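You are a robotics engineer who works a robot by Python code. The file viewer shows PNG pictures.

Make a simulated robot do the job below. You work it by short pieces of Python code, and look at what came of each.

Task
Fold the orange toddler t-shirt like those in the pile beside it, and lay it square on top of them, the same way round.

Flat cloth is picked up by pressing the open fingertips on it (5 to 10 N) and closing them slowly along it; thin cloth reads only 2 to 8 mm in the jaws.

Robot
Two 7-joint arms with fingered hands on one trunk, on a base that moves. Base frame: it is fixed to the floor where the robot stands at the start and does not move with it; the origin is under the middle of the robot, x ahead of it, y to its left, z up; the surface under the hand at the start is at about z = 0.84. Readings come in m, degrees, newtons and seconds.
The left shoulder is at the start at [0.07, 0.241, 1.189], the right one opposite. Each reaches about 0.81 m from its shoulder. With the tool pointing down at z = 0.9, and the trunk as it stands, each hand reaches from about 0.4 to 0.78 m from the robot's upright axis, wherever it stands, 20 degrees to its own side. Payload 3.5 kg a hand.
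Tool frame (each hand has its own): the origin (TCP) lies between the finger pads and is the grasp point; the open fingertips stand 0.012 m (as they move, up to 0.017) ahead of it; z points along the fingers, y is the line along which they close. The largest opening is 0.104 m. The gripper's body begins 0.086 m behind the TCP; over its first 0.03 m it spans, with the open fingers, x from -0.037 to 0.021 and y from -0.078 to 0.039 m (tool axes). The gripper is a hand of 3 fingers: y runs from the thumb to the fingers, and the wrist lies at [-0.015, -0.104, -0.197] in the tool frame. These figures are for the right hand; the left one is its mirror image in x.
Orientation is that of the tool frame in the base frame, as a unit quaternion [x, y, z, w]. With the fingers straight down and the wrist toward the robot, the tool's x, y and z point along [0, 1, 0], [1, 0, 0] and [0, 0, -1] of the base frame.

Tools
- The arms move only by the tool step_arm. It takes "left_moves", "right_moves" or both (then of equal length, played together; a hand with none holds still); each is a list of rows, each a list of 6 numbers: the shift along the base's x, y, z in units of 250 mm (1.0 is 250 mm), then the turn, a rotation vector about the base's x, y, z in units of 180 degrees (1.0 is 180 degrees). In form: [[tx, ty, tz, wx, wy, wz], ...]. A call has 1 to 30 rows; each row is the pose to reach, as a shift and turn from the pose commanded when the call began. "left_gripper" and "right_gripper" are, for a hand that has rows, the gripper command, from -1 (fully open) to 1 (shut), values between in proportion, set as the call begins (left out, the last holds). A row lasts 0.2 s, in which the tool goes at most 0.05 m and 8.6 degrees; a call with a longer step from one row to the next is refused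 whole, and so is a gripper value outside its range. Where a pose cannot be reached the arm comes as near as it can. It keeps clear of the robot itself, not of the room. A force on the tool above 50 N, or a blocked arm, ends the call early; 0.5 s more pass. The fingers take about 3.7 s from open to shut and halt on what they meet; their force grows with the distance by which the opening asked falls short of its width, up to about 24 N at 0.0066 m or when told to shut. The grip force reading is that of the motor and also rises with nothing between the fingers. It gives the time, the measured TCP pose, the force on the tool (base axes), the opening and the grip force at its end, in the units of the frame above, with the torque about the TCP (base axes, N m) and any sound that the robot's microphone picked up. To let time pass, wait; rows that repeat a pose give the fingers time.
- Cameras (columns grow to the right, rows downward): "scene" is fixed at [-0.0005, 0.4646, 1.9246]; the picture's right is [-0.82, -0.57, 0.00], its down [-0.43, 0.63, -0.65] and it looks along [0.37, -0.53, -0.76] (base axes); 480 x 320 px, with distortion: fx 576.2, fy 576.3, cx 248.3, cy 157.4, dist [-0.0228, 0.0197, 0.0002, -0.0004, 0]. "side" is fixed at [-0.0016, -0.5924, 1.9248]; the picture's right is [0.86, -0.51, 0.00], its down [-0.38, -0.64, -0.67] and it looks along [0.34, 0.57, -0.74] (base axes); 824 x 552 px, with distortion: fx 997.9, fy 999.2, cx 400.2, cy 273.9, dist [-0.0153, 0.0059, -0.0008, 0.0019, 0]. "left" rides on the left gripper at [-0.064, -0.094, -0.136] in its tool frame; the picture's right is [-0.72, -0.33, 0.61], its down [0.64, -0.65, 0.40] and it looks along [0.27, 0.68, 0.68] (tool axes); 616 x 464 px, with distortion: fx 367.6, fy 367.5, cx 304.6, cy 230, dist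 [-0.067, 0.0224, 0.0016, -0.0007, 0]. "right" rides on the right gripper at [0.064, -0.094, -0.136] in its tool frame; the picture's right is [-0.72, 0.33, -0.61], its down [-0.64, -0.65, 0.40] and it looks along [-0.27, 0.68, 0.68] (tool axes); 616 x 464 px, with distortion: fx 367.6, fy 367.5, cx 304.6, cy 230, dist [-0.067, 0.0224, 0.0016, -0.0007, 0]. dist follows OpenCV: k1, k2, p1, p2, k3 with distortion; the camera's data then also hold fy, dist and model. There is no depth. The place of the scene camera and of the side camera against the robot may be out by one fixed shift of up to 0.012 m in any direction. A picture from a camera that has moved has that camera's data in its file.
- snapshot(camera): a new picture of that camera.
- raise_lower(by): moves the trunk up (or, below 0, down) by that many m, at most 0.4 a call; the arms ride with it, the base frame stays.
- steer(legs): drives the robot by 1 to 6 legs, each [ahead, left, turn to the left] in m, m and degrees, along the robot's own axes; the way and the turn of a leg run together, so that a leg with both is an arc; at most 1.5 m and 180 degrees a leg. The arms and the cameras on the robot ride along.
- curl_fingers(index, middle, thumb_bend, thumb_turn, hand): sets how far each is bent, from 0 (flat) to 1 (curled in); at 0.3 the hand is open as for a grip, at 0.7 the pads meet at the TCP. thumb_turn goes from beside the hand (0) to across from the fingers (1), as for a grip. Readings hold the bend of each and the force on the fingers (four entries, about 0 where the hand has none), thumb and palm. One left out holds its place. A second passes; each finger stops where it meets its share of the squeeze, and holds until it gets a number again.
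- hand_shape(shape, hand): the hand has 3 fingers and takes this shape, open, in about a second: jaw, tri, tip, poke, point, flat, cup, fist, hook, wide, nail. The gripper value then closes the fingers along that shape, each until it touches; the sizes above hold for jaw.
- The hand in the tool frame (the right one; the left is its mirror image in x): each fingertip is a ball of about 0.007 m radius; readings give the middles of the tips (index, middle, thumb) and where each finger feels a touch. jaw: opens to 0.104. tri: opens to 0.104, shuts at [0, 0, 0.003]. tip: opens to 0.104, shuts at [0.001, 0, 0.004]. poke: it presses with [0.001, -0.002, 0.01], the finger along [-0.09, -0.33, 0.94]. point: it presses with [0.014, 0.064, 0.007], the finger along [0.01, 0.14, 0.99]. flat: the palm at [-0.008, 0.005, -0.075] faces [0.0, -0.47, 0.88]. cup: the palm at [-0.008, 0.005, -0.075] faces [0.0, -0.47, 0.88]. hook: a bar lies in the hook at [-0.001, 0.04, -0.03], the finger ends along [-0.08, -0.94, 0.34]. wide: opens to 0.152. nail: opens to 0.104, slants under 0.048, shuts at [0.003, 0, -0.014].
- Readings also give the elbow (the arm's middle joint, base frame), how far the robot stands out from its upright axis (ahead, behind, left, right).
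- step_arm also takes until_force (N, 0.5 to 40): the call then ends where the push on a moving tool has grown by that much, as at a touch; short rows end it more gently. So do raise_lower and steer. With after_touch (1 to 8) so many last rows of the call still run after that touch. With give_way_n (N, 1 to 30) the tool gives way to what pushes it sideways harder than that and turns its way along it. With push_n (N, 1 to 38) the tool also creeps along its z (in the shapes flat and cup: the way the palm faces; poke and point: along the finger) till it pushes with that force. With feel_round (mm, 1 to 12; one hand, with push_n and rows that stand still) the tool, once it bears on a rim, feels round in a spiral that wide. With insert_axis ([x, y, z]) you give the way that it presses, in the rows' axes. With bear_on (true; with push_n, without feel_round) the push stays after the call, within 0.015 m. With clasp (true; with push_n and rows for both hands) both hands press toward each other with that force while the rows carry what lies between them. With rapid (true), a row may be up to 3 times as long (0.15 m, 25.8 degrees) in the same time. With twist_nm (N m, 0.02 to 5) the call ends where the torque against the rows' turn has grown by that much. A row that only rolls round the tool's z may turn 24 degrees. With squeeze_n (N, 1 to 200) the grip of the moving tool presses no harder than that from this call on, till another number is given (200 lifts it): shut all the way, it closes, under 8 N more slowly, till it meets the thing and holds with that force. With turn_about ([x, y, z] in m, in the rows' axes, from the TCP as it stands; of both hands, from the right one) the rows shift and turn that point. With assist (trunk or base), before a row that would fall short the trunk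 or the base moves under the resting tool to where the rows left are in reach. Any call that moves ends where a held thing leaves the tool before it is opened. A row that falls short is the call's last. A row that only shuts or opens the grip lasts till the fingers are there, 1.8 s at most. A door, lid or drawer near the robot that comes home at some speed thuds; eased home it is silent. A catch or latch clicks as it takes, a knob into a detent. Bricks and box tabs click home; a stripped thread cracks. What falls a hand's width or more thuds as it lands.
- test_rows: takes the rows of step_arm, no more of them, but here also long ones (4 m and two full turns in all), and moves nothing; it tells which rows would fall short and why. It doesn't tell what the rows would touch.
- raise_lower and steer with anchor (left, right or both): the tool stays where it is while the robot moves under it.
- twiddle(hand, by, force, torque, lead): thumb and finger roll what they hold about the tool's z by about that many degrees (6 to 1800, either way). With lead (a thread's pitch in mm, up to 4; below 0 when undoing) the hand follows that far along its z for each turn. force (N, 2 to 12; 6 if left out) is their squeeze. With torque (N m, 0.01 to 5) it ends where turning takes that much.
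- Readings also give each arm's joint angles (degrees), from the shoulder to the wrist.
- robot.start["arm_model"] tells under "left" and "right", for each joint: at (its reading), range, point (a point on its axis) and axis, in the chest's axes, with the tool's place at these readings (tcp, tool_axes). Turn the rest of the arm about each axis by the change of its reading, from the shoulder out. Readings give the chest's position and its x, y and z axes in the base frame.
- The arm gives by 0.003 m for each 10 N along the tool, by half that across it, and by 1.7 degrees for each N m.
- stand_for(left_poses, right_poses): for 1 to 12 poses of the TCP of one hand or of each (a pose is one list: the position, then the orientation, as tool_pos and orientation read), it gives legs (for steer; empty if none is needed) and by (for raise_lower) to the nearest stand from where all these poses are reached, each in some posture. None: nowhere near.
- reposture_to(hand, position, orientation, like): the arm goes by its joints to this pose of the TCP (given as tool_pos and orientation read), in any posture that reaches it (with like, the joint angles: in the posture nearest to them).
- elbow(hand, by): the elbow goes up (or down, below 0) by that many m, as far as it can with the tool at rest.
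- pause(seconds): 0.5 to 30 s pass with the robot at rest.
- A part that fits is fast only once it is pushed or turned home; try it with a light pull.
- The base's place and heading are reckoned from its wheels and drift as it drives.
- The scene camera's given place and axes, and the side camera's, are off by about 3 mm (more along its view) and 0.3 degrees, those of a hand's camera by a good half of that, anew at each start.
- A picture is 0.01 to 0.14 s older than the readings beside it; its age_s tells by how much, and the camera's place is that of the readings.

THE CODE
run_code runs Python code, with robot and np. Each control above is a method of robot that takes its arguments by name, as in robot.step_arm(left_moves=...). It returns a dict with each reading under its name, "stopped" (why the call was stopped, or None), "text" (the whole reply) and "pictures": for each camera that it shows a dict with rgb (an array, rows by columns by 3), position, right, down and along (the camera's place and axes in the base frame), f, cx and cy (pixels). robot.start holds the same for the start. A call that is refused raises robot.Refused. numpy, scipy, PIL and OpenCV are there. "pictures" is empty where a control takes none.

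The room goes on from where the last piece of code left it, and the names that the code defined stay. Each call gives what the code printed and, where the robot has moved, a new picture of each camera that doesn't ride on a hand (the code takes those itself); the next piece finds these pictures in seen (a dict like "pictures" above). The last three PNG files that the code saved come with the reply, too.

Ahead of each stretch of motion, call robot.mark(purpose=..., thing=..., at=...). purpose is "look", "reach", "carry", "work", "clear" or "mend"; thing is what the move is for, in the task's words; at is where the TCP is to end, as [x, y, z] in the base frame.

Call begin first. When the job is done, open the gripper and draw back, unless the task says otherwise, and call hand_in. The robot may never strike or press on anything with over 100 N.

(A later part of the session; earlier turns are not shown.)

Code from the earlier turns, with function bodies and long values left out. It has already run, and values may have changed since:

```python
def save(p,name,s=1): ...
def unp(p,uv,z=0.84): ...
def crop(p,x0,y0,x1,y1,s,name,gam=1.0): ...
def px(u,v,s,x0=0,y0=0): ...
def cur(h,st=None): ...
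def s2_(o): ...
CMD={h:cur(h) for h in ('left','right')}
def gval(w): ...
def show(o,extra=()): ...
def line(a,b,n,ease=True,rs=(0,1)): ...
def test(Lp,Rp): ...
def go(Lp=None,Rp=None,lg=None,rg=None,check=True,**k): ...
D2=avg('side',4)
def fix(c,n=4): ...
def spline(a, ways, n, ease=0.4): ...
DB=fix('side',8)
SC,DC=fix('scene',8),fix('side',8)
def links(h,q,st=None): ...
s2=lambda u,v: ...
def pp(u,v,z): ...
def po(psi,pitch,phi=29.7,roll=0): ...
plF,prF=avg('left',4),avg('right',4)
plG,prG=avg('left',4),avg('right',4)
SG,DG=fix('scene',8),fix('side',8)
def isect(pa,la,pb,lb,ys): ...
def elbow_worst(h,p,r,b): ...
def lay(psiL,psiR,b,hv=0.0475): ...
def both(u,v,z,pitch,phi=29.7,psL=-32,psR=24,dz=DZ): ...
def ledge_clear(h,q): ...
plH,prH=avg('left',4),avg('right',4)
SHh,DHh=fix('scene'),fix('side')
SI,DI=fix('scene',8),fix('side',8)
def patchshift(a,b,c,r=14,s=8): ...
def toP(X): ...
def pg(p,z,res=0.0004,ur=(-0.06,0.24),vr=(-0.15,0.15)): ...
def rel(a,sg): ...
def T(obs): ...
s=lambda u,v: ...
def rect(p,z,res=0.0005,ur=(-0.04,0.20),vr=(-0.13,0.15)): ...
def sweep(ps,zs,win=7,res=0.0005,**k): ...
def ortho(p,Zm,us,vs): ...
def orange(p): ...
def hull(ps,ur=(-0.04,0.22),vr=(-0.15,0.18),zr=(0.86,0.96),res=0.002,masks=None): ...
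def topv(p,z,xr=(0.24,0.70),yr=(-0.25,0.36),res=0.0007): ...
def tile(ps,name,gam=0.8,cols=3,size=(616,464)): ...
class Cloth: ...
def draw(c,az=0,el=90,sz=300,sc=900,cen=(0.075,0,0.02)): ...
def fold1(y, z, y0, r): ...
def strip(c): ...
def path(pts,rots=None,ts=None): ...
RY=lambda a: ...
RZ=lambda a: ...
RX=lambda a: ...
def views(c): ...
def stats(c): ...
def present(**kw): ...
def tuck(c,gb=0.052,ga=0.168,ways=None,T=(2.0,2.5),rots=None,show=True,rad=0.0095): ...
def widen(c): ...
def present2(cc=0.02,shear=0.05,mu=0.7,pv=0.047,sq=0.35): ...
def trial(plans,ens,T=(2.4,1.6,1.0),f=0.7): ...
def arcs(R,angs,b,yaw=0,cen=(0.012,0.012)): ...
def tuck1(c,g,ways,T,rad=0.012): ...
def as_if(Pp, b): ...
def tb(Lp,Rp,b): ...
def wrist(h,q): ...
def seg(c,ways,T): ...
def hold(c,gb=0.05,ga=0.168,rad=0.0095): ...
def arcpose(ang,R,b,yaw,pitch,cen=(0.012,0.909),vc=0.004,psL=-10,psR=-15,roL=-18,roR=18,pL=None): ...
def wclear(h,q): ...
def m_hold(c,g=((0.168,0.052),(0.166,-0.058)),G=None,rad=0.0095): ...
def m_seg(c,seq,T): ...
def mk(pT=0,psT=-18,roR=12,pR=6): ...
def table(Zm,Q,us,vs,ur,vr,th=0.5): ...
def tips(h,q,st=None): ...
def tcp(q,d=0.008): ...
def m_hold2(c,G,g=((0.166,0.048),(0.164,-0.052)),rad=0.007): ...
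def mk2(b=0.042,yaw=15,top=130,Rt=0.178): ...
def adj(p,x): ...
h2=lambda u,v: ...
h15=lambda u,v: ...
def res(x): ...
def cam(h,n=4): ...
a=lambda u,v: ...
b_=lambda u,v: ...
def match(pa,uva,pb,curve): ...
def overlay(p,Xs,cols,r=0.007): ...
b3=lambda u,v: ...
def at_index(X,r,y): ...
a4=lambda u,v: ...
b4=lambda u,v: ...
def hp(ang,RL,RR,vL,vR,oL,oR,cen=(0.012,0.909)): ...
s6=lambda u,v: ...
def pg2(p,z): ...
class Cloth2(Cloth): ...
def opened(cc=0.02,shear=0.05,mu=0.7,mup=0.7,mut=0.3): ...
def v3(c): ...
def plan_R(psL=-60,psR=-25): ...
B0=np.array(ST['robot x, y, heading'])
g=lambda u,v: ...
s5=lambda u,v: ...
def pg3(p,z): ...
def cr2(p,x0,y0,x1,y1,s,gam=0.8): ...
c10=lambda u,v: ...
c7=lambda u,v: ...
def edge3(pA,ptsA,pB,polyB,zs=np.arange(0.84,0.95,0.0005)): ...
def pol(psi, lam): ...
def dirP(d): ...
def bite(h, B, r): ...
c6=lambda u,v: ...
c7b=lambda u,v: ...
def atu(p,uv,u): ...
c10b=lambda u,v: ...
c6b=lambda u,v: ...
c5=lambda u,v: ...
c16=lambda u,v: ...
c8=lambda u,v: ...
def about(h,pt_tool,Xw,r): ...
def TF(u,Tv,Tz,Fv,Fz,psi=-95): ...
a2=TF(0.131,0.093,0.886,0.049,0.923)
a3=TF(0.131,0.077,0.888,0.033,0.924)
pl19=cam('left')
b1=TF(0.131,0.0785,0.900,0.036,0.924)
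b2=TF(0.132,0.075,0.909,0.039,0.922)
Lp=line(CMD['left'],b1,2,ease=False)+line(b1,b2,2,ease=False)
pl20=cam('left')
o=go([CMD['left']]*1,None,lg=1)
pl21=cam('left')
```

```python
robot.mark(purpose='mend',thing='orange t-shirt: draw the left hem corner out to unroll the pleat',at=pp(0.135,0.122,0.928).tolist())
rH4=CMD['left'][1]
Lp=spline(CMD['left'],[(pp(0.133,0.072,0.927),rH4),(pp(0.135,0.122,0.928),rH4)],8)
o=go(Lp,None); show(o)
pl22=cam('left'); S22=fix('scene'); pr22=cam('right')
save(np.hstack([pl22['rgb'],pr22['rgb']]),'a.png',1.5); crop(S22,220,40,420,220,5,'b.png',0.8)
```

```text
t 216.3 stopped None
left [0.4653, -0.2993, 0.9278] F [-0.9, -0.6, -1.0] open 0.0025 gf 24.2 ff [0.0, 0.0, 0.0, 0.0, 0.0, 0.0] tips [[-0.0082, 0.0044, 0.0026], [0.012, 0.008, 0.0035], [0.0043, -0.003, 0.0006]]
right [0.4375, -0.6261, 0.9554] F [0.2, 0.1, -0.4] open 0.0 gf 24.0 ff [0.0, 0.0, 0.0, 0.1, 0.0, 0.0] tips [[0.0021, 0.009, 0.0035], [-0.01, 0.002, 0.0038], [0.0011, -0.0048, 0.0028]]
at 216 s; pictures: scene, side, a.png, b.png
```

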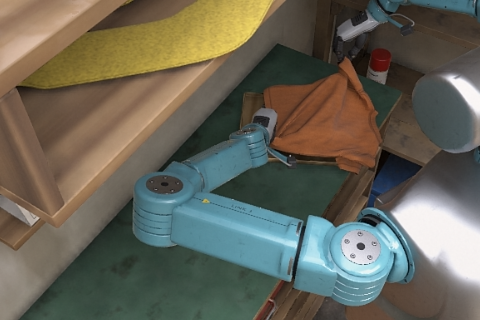

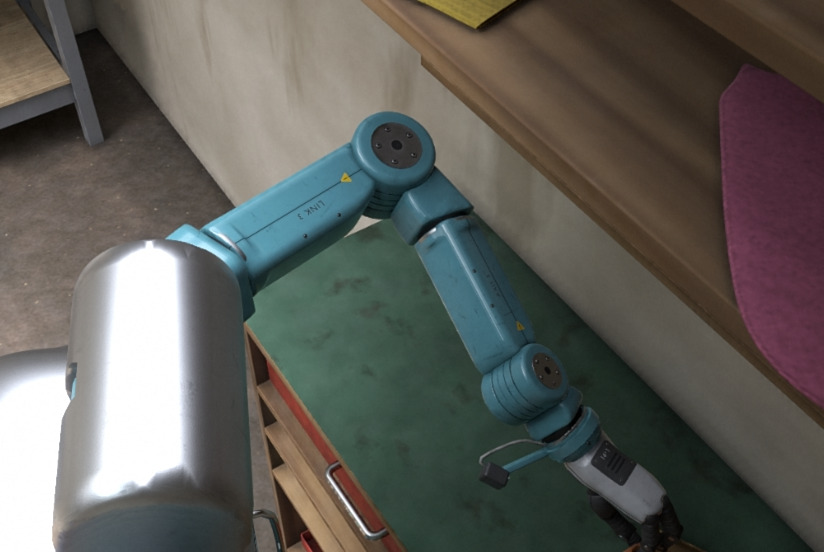

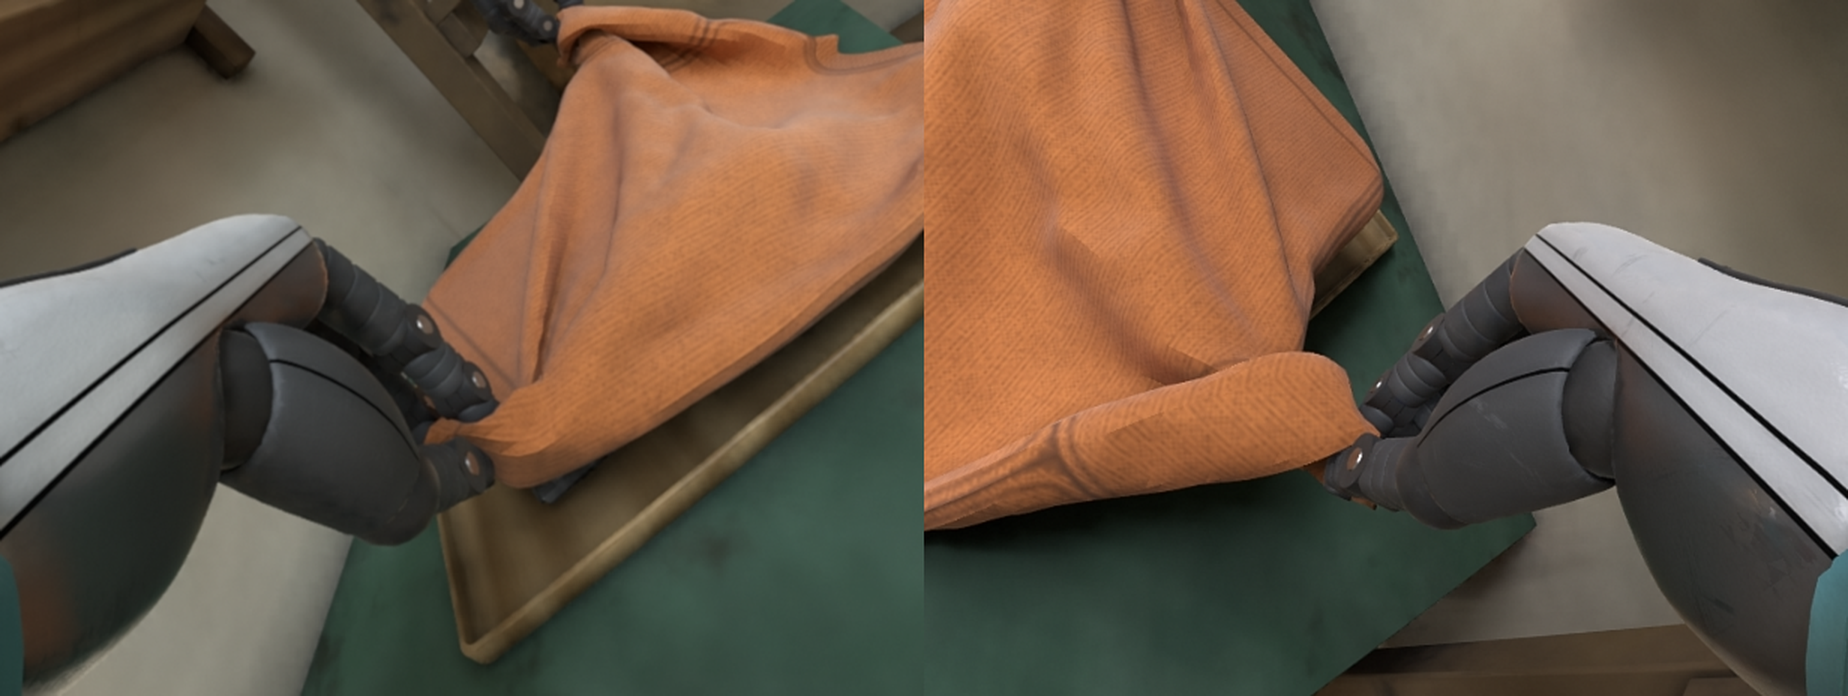

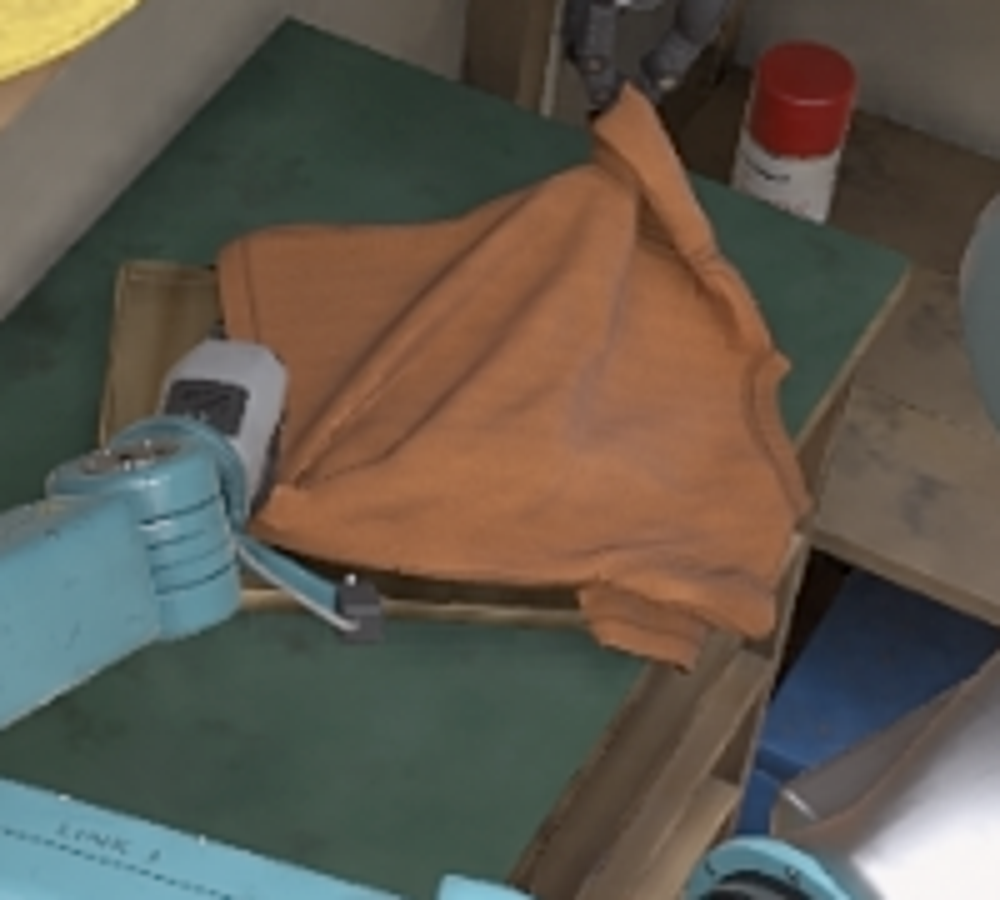

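```python
s5b=lambda u,v: px(u,v,5,220,40); g15=lambda u,v: px(u,v,1.5)
crop(pl22,340,0,616,130,6,'a.png',0.7); crop(S22,325,50,395,160,9,'b.png',0.8)
print('R collar tip',T([(S22,s5b(790,365)),(pl22,g15(835,37))]))
print('L collar tip',[toP(unp(S22,s5b(810,505),z)[0]) for z in (0.845,0.86)])
print('R armhole top',T([(S22,s5b(715,252)),(pl22,g15(715,22))]))
print('hem right',T([(S22,s5b(218,255)),(pr22,g15(1383-924,180))]))
im=np.hstack([pg3(S22,0.91),pg3(S22,0.85),pg3(pr22,0.91)]); save(im,'c.png')
```

```text
R collar tip (array([-0.1427, -0.062 ,  0.8514]), array([0.0035, 0.0035]))
L collar tip [array([-0.1466,  0.0258,  0.845 ]), array([-0.1431,  0.0397,  0.86  ])]
R armhole top (array([-0.0993, -0.088 ,  0.9027]), array([0.0051, 0.0051]))
hem right (array([ 0.1588, -0.0729,  0.9011]), array([0.0011, 0.0011]))
at 216 s; pictures: a.png, b.png, c.png
```

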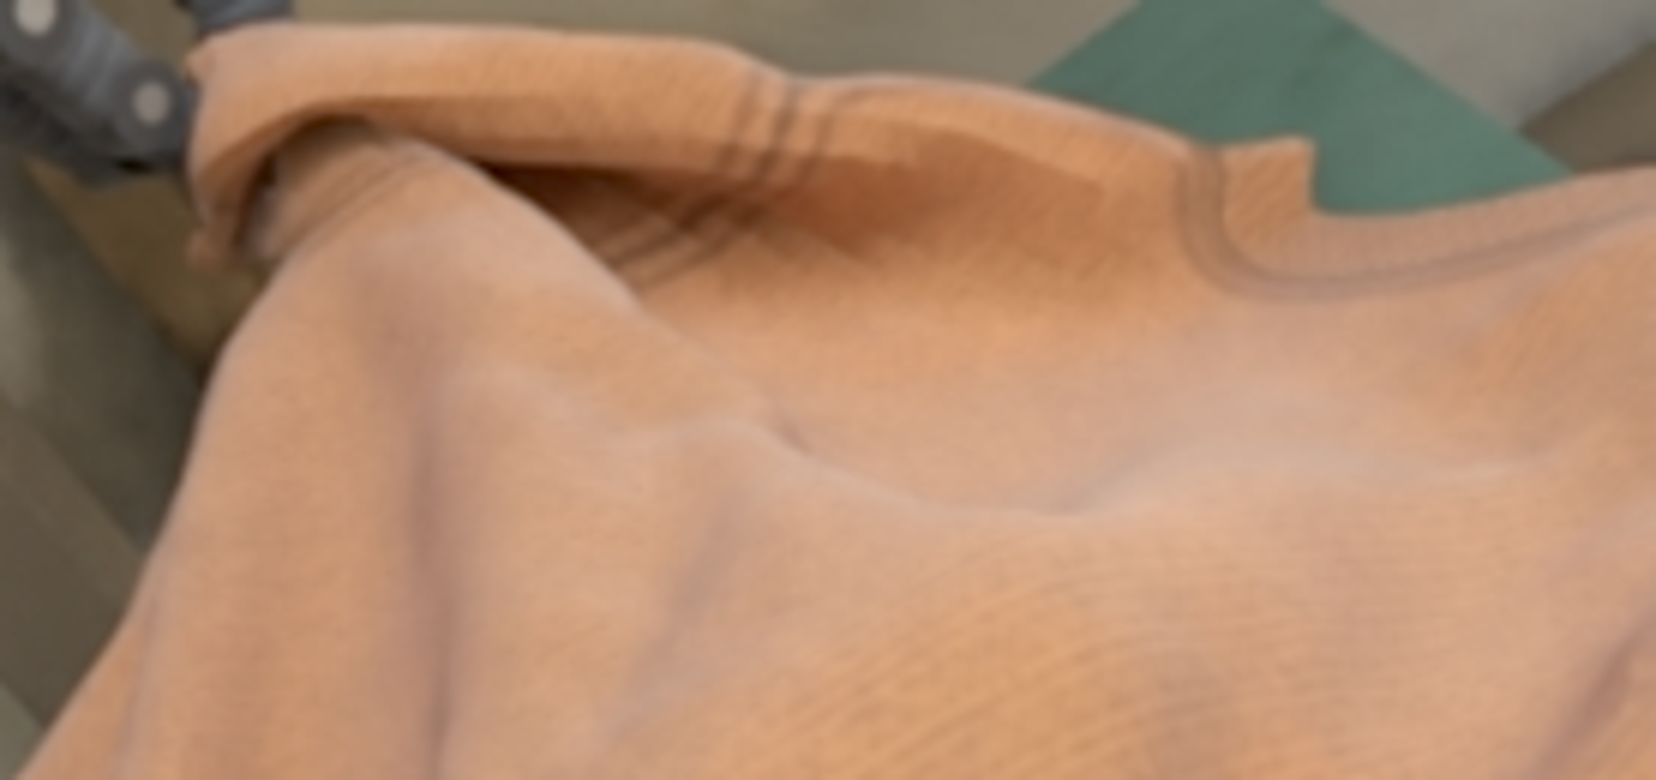

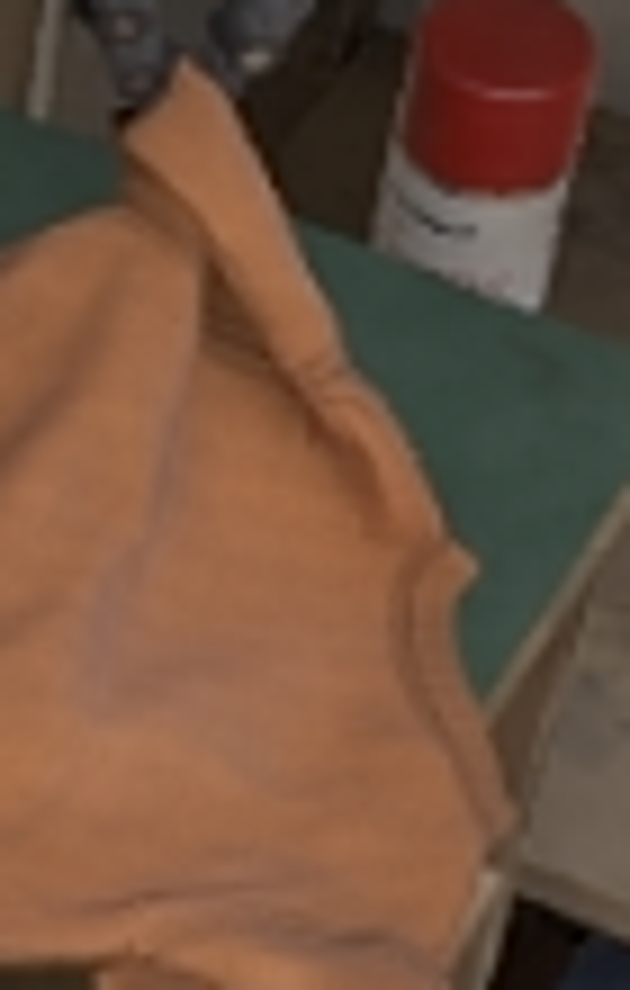

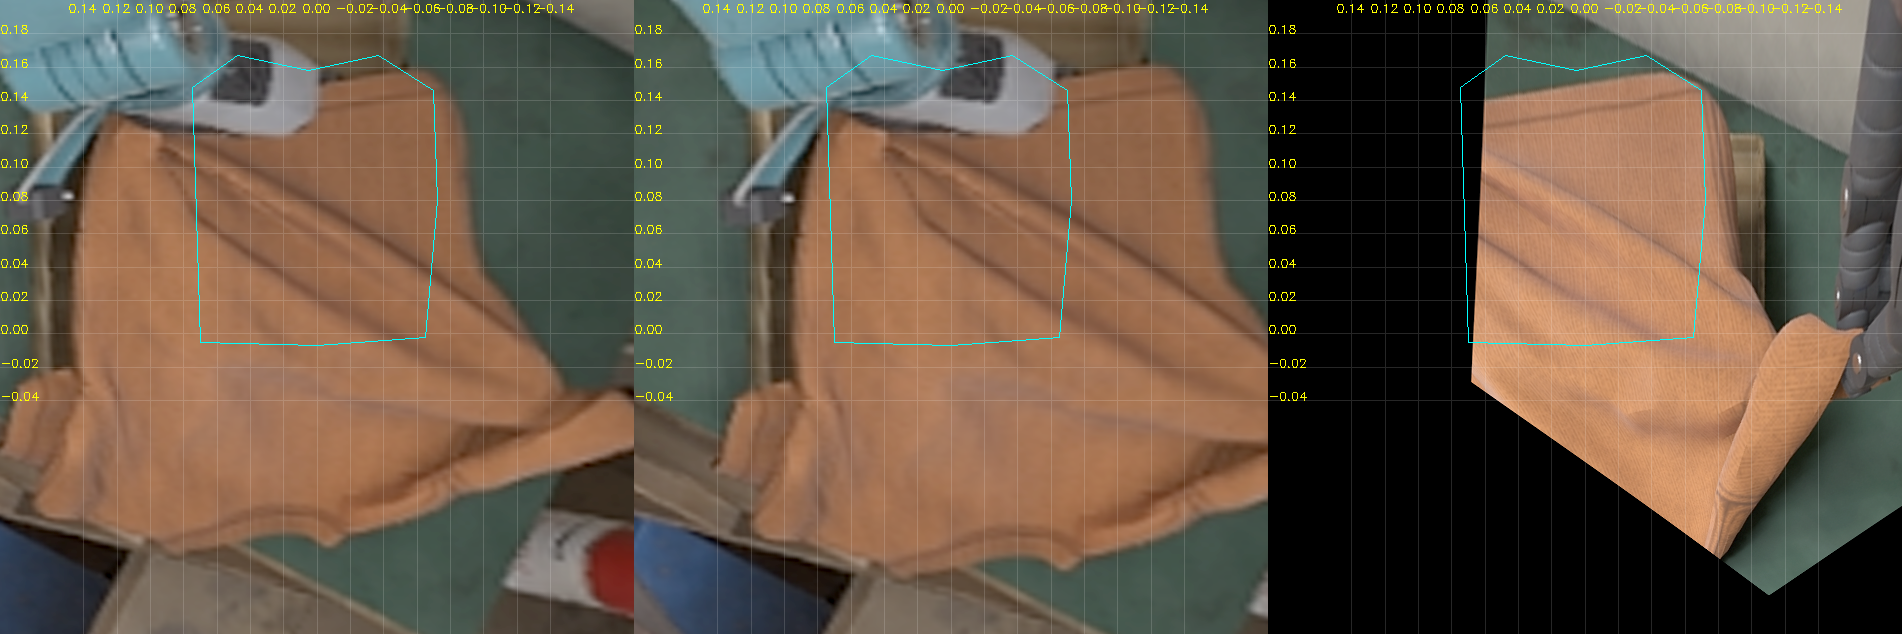

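```python
robot.mark(purpose='work',thing='orange t-shirt: fold the right side in',at=pp(-0.068,-0.005,0.92).tolist())
ways=[(pp(-0.064,-0.125,0.942),po(12,2)),(pp(-0.067,-0.075,0.95),po(17,1)),(pp(-0.068,-0.03,0.94),po(22,0)),(pp(-0.068,-0.005,0.921),po(25,0))]
Rp=spline(CMD['right'],ways,14)
print(s2_(test(None,Rp)), [np.round(elbow_worst('right',p,r,(*B0[:3],0))[0],3) for p,r in Rp[::4]], [np.round(wrist('right',q),3) for q in Rp[::4]])
o=go(None,Rp); show(o); print(o['right_elbow'])
pl23=cam('left'); S23=fix('scene'); pr23=cam('right')
save(np.hstack([pl23['rgb'],pr23['rgb']]),'a.png',1.5); crop(S23,220,40,420,220,5,'b.png',0.8)
```

```text
['l:ok', 'r:ok'] [array([ 0.075, -0.668,  1.174]), array([ 0.055, -0.679,  1.173]), array([ 0.042, -0.685,  1.176]), array([ 0.04 , -0.685,  1.169])] [array([ 0.351, -0.701,  1.146]), array([ 0.332, -0.682,  1.137]), array([ 0.316, -0.638,  1.144]), array([ 0.305, -0.608,  1.123])]
t 219.6 stopped None
left [0.465, -0.2997, 0.928] F [-0.6, -0.4, -1.0] open 0.0025 gf 24.1 ff [0.0, 0.1, 0.0, 0.0, 0.1, 0.1] tips [[-0.0082, 0.0044, 0.0026], [0.012, 0.008, 0.0035], [0.0043, -0.003, 0.0006]]
right [0.3507, -0.5108, 0.9183] F [0.3, -0.4, -0.2] open 0.0 gf 23.6 ff [0.0, 0.1, 0.1, 0.1, 0.0, 0.1] tips [[0.0021, 0.009, 0.0035], [-0.01, 0.002, 0.0038], [0.0011, -0.0048, 0.0028]]
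[0.053, -0.674, 1.218]
at 220 s; pictures: scene, side, a.png, b.png
```

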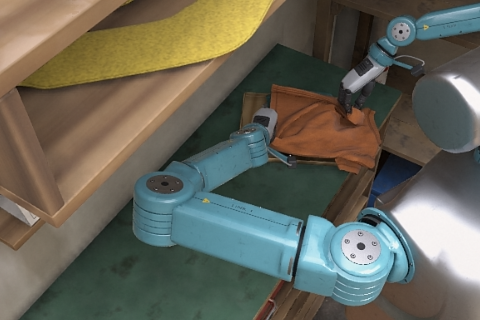

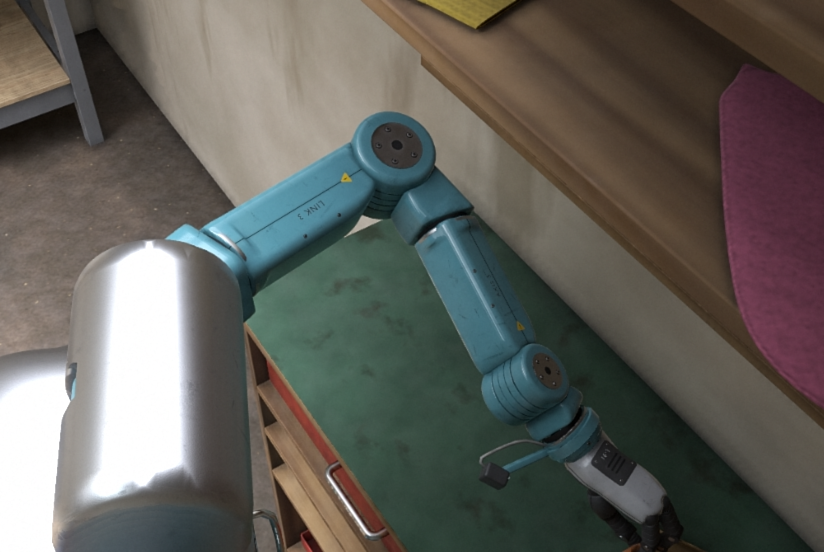

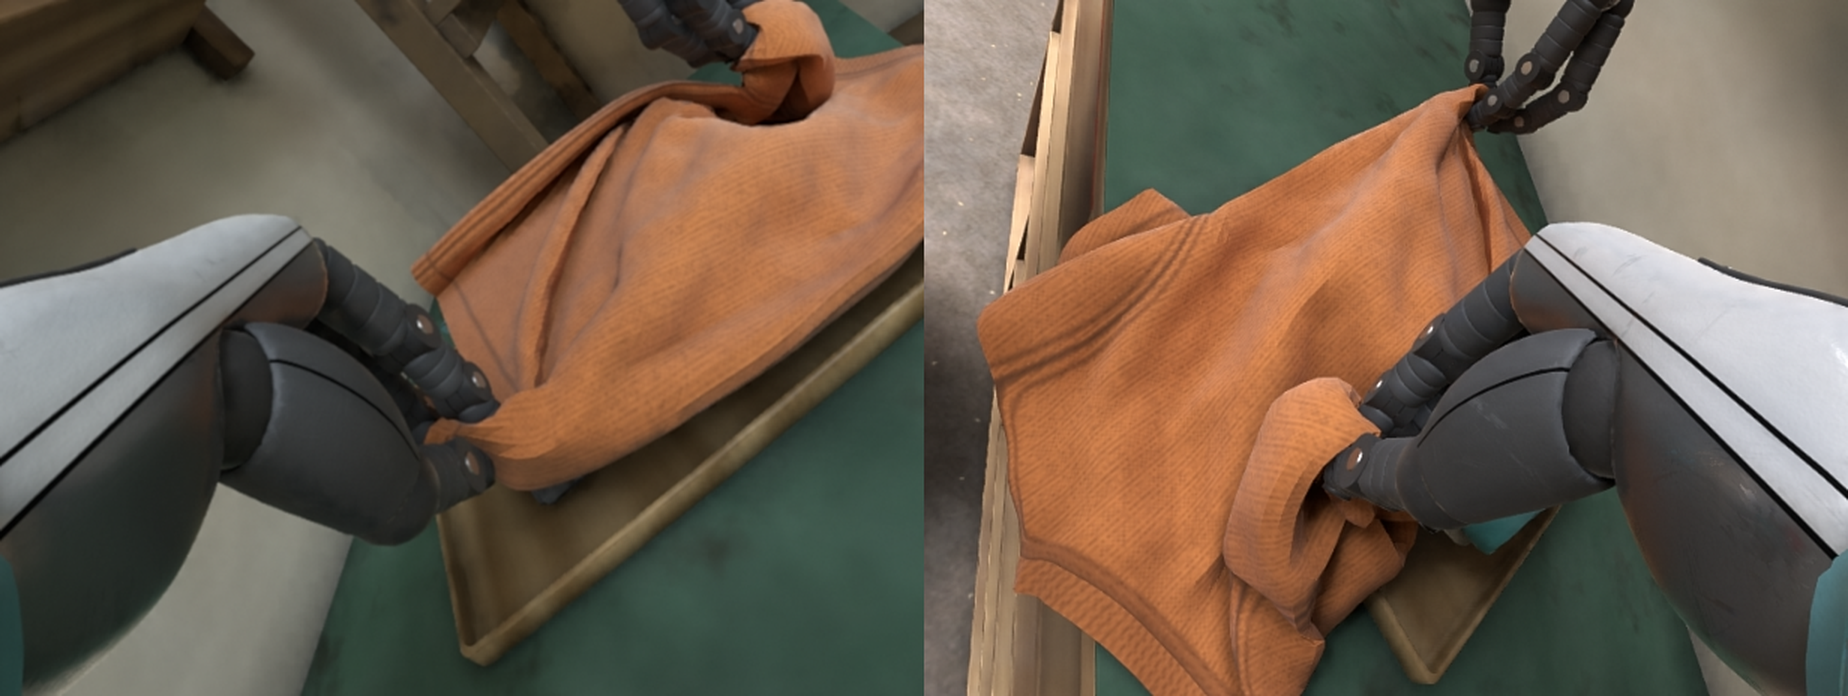

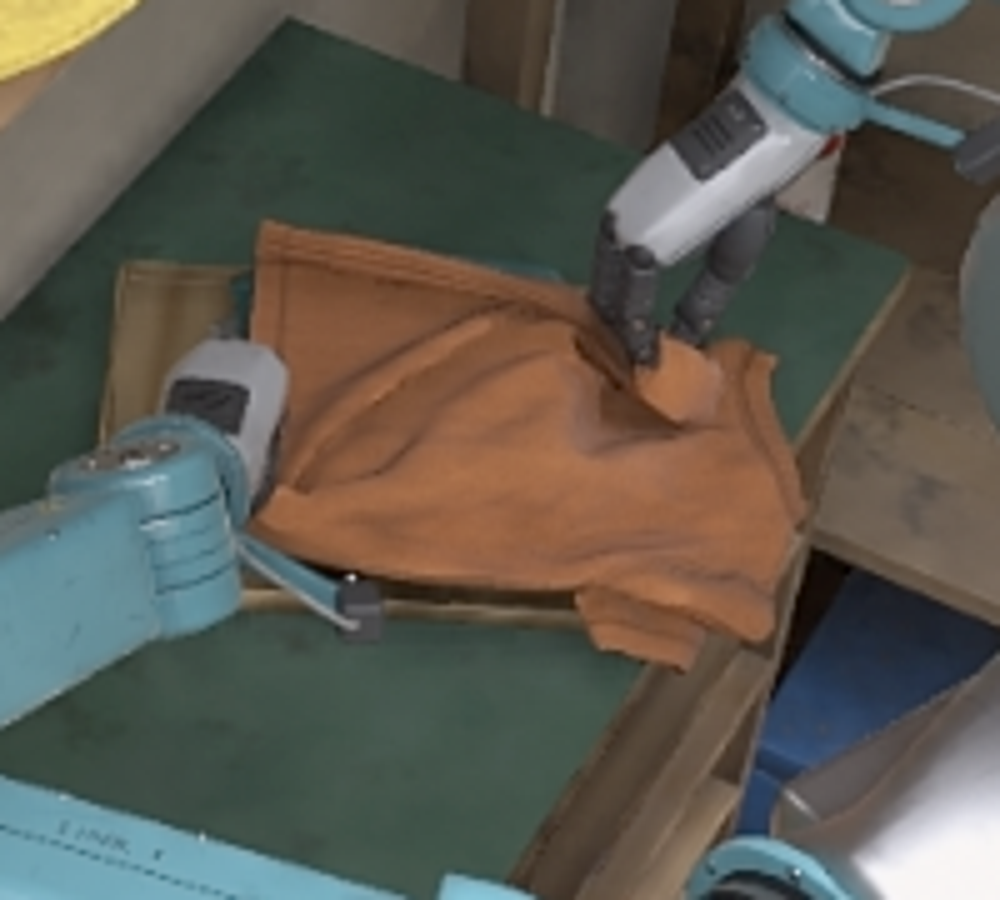

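```python
im=np.hstack([pg3(S23,0.915),pg3(pr23,0.90),pg3(pr23,0.855)]); save(im,'a.png')
crop(pr23,160,220,440,464,5,'b.png',0.8); crop(pl23,260,0,616,280,4,'c.png',0.8)
```

```text
at 220 s; pictures: a.png, b.png, c.png
```

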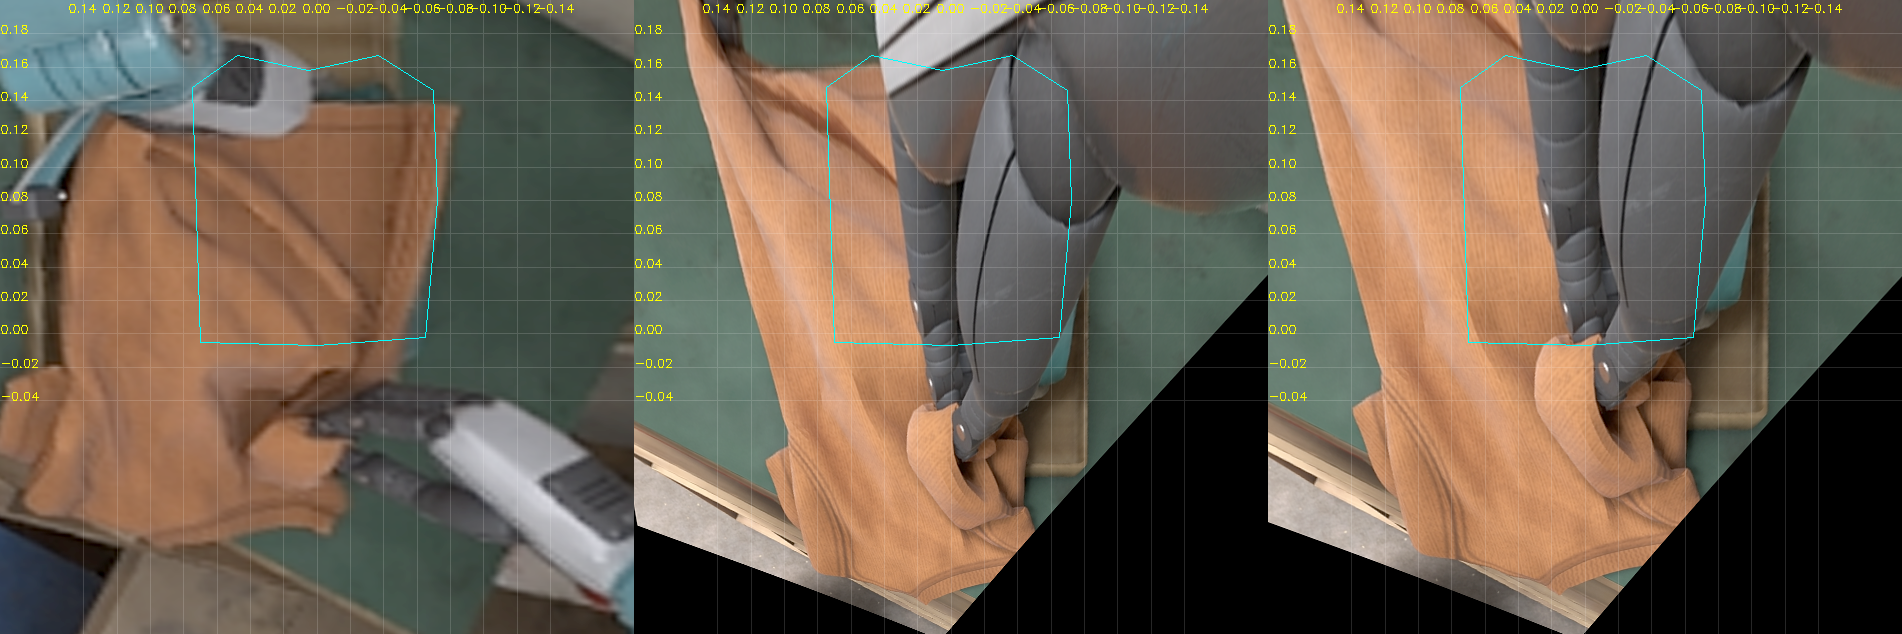

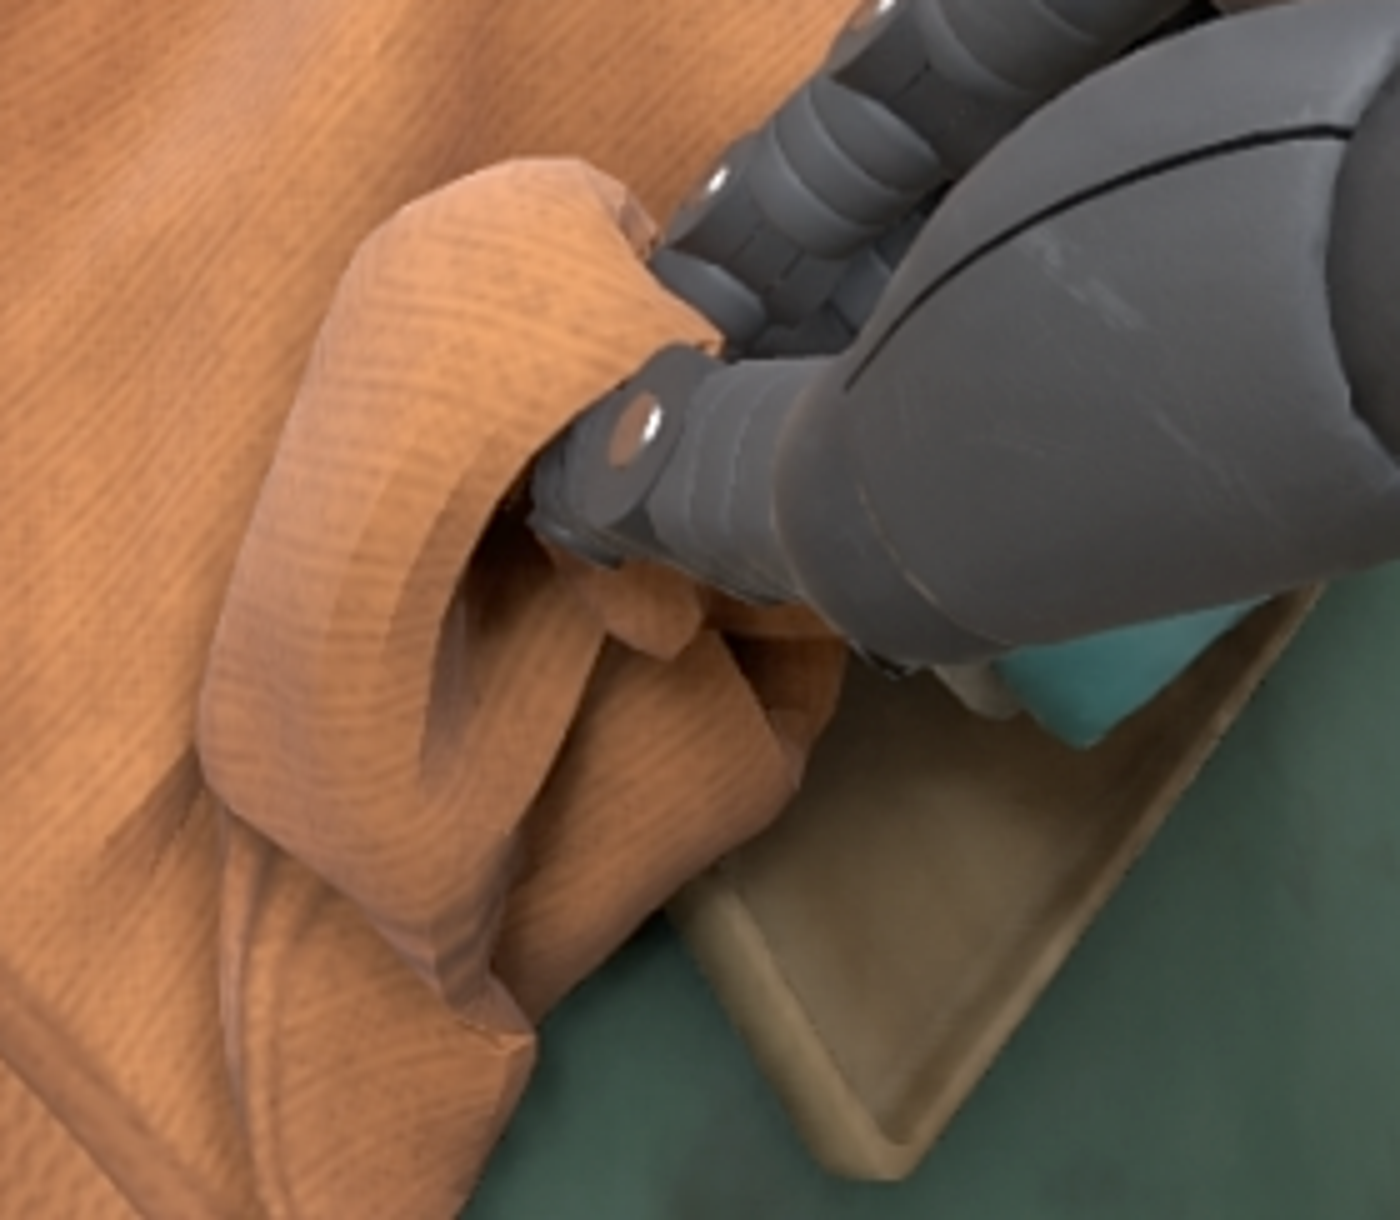

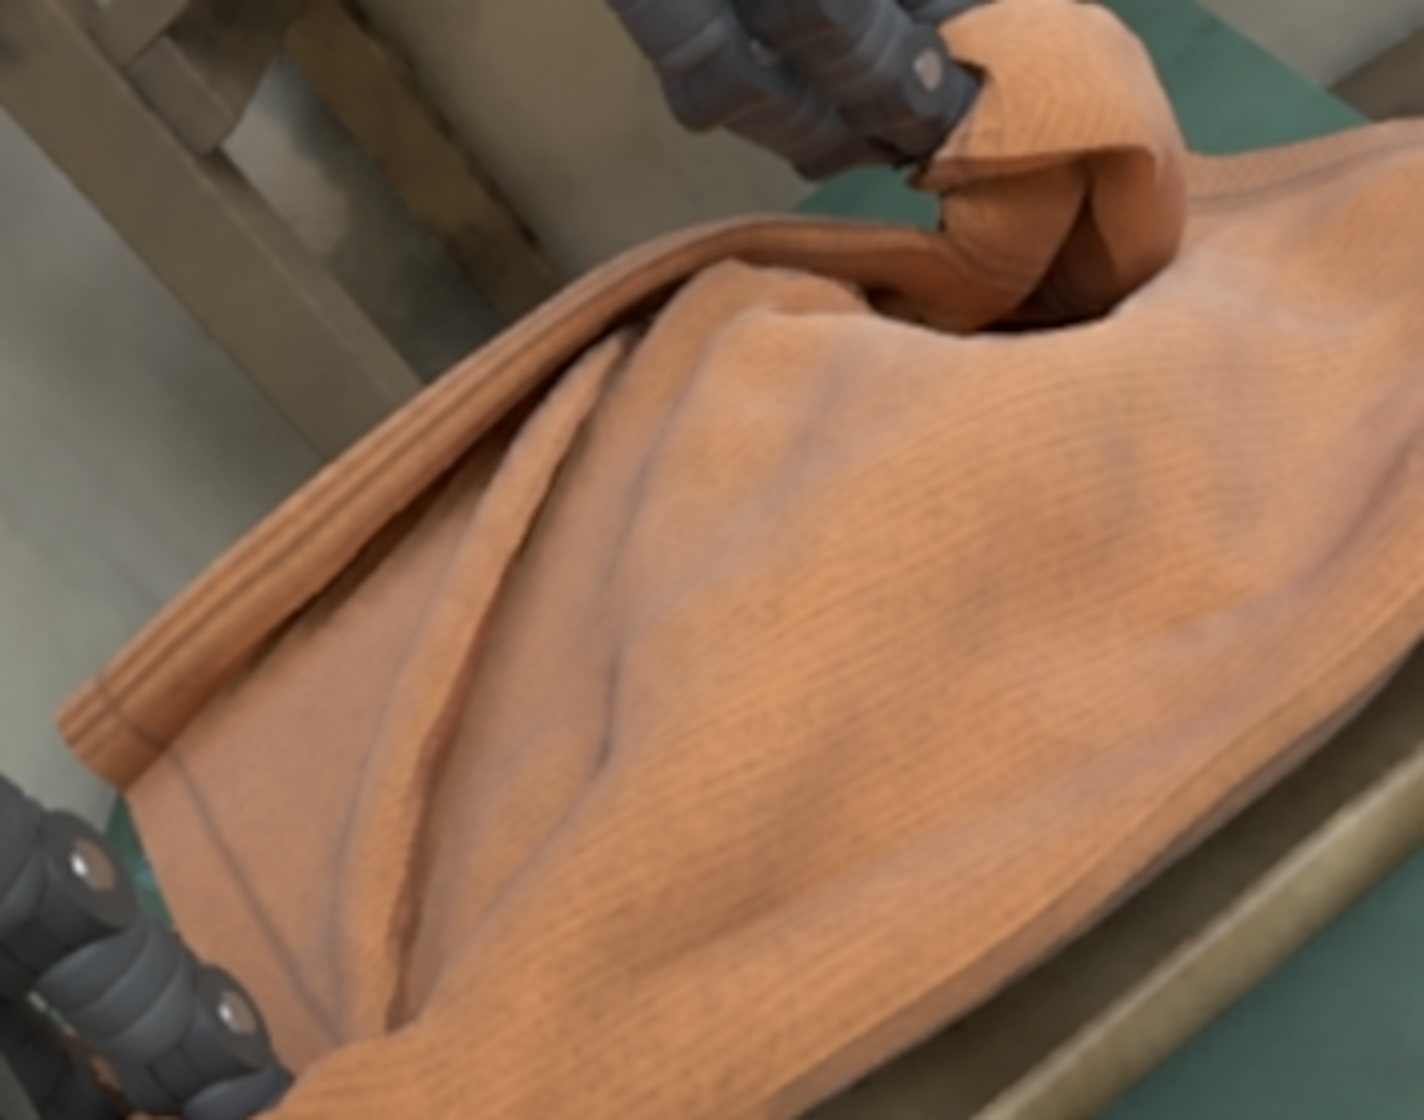

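```python
ims=[cr2(p,300,220,824,552,1) for p in (D2,DB,DC,DG,DHh,DI)]
save(np.vstack([np.hstack(ims[:3]),np.hstack(ims[3:])]),'a.png',1.2)
ims=[p['rgb'] for p in (plF,prF,plG,prG,plH,prH)]
save(np.vstack([np.hstack(ims[:3]),np.hstack(ims[3:])]),'b.png')
save(np.hstack([cr2(p,100,20,420,320,2) for p in (SG,SHh,SI)]),'c.png')
```

```text
at 220 s; pictures: a.png, b.png, c.png
```

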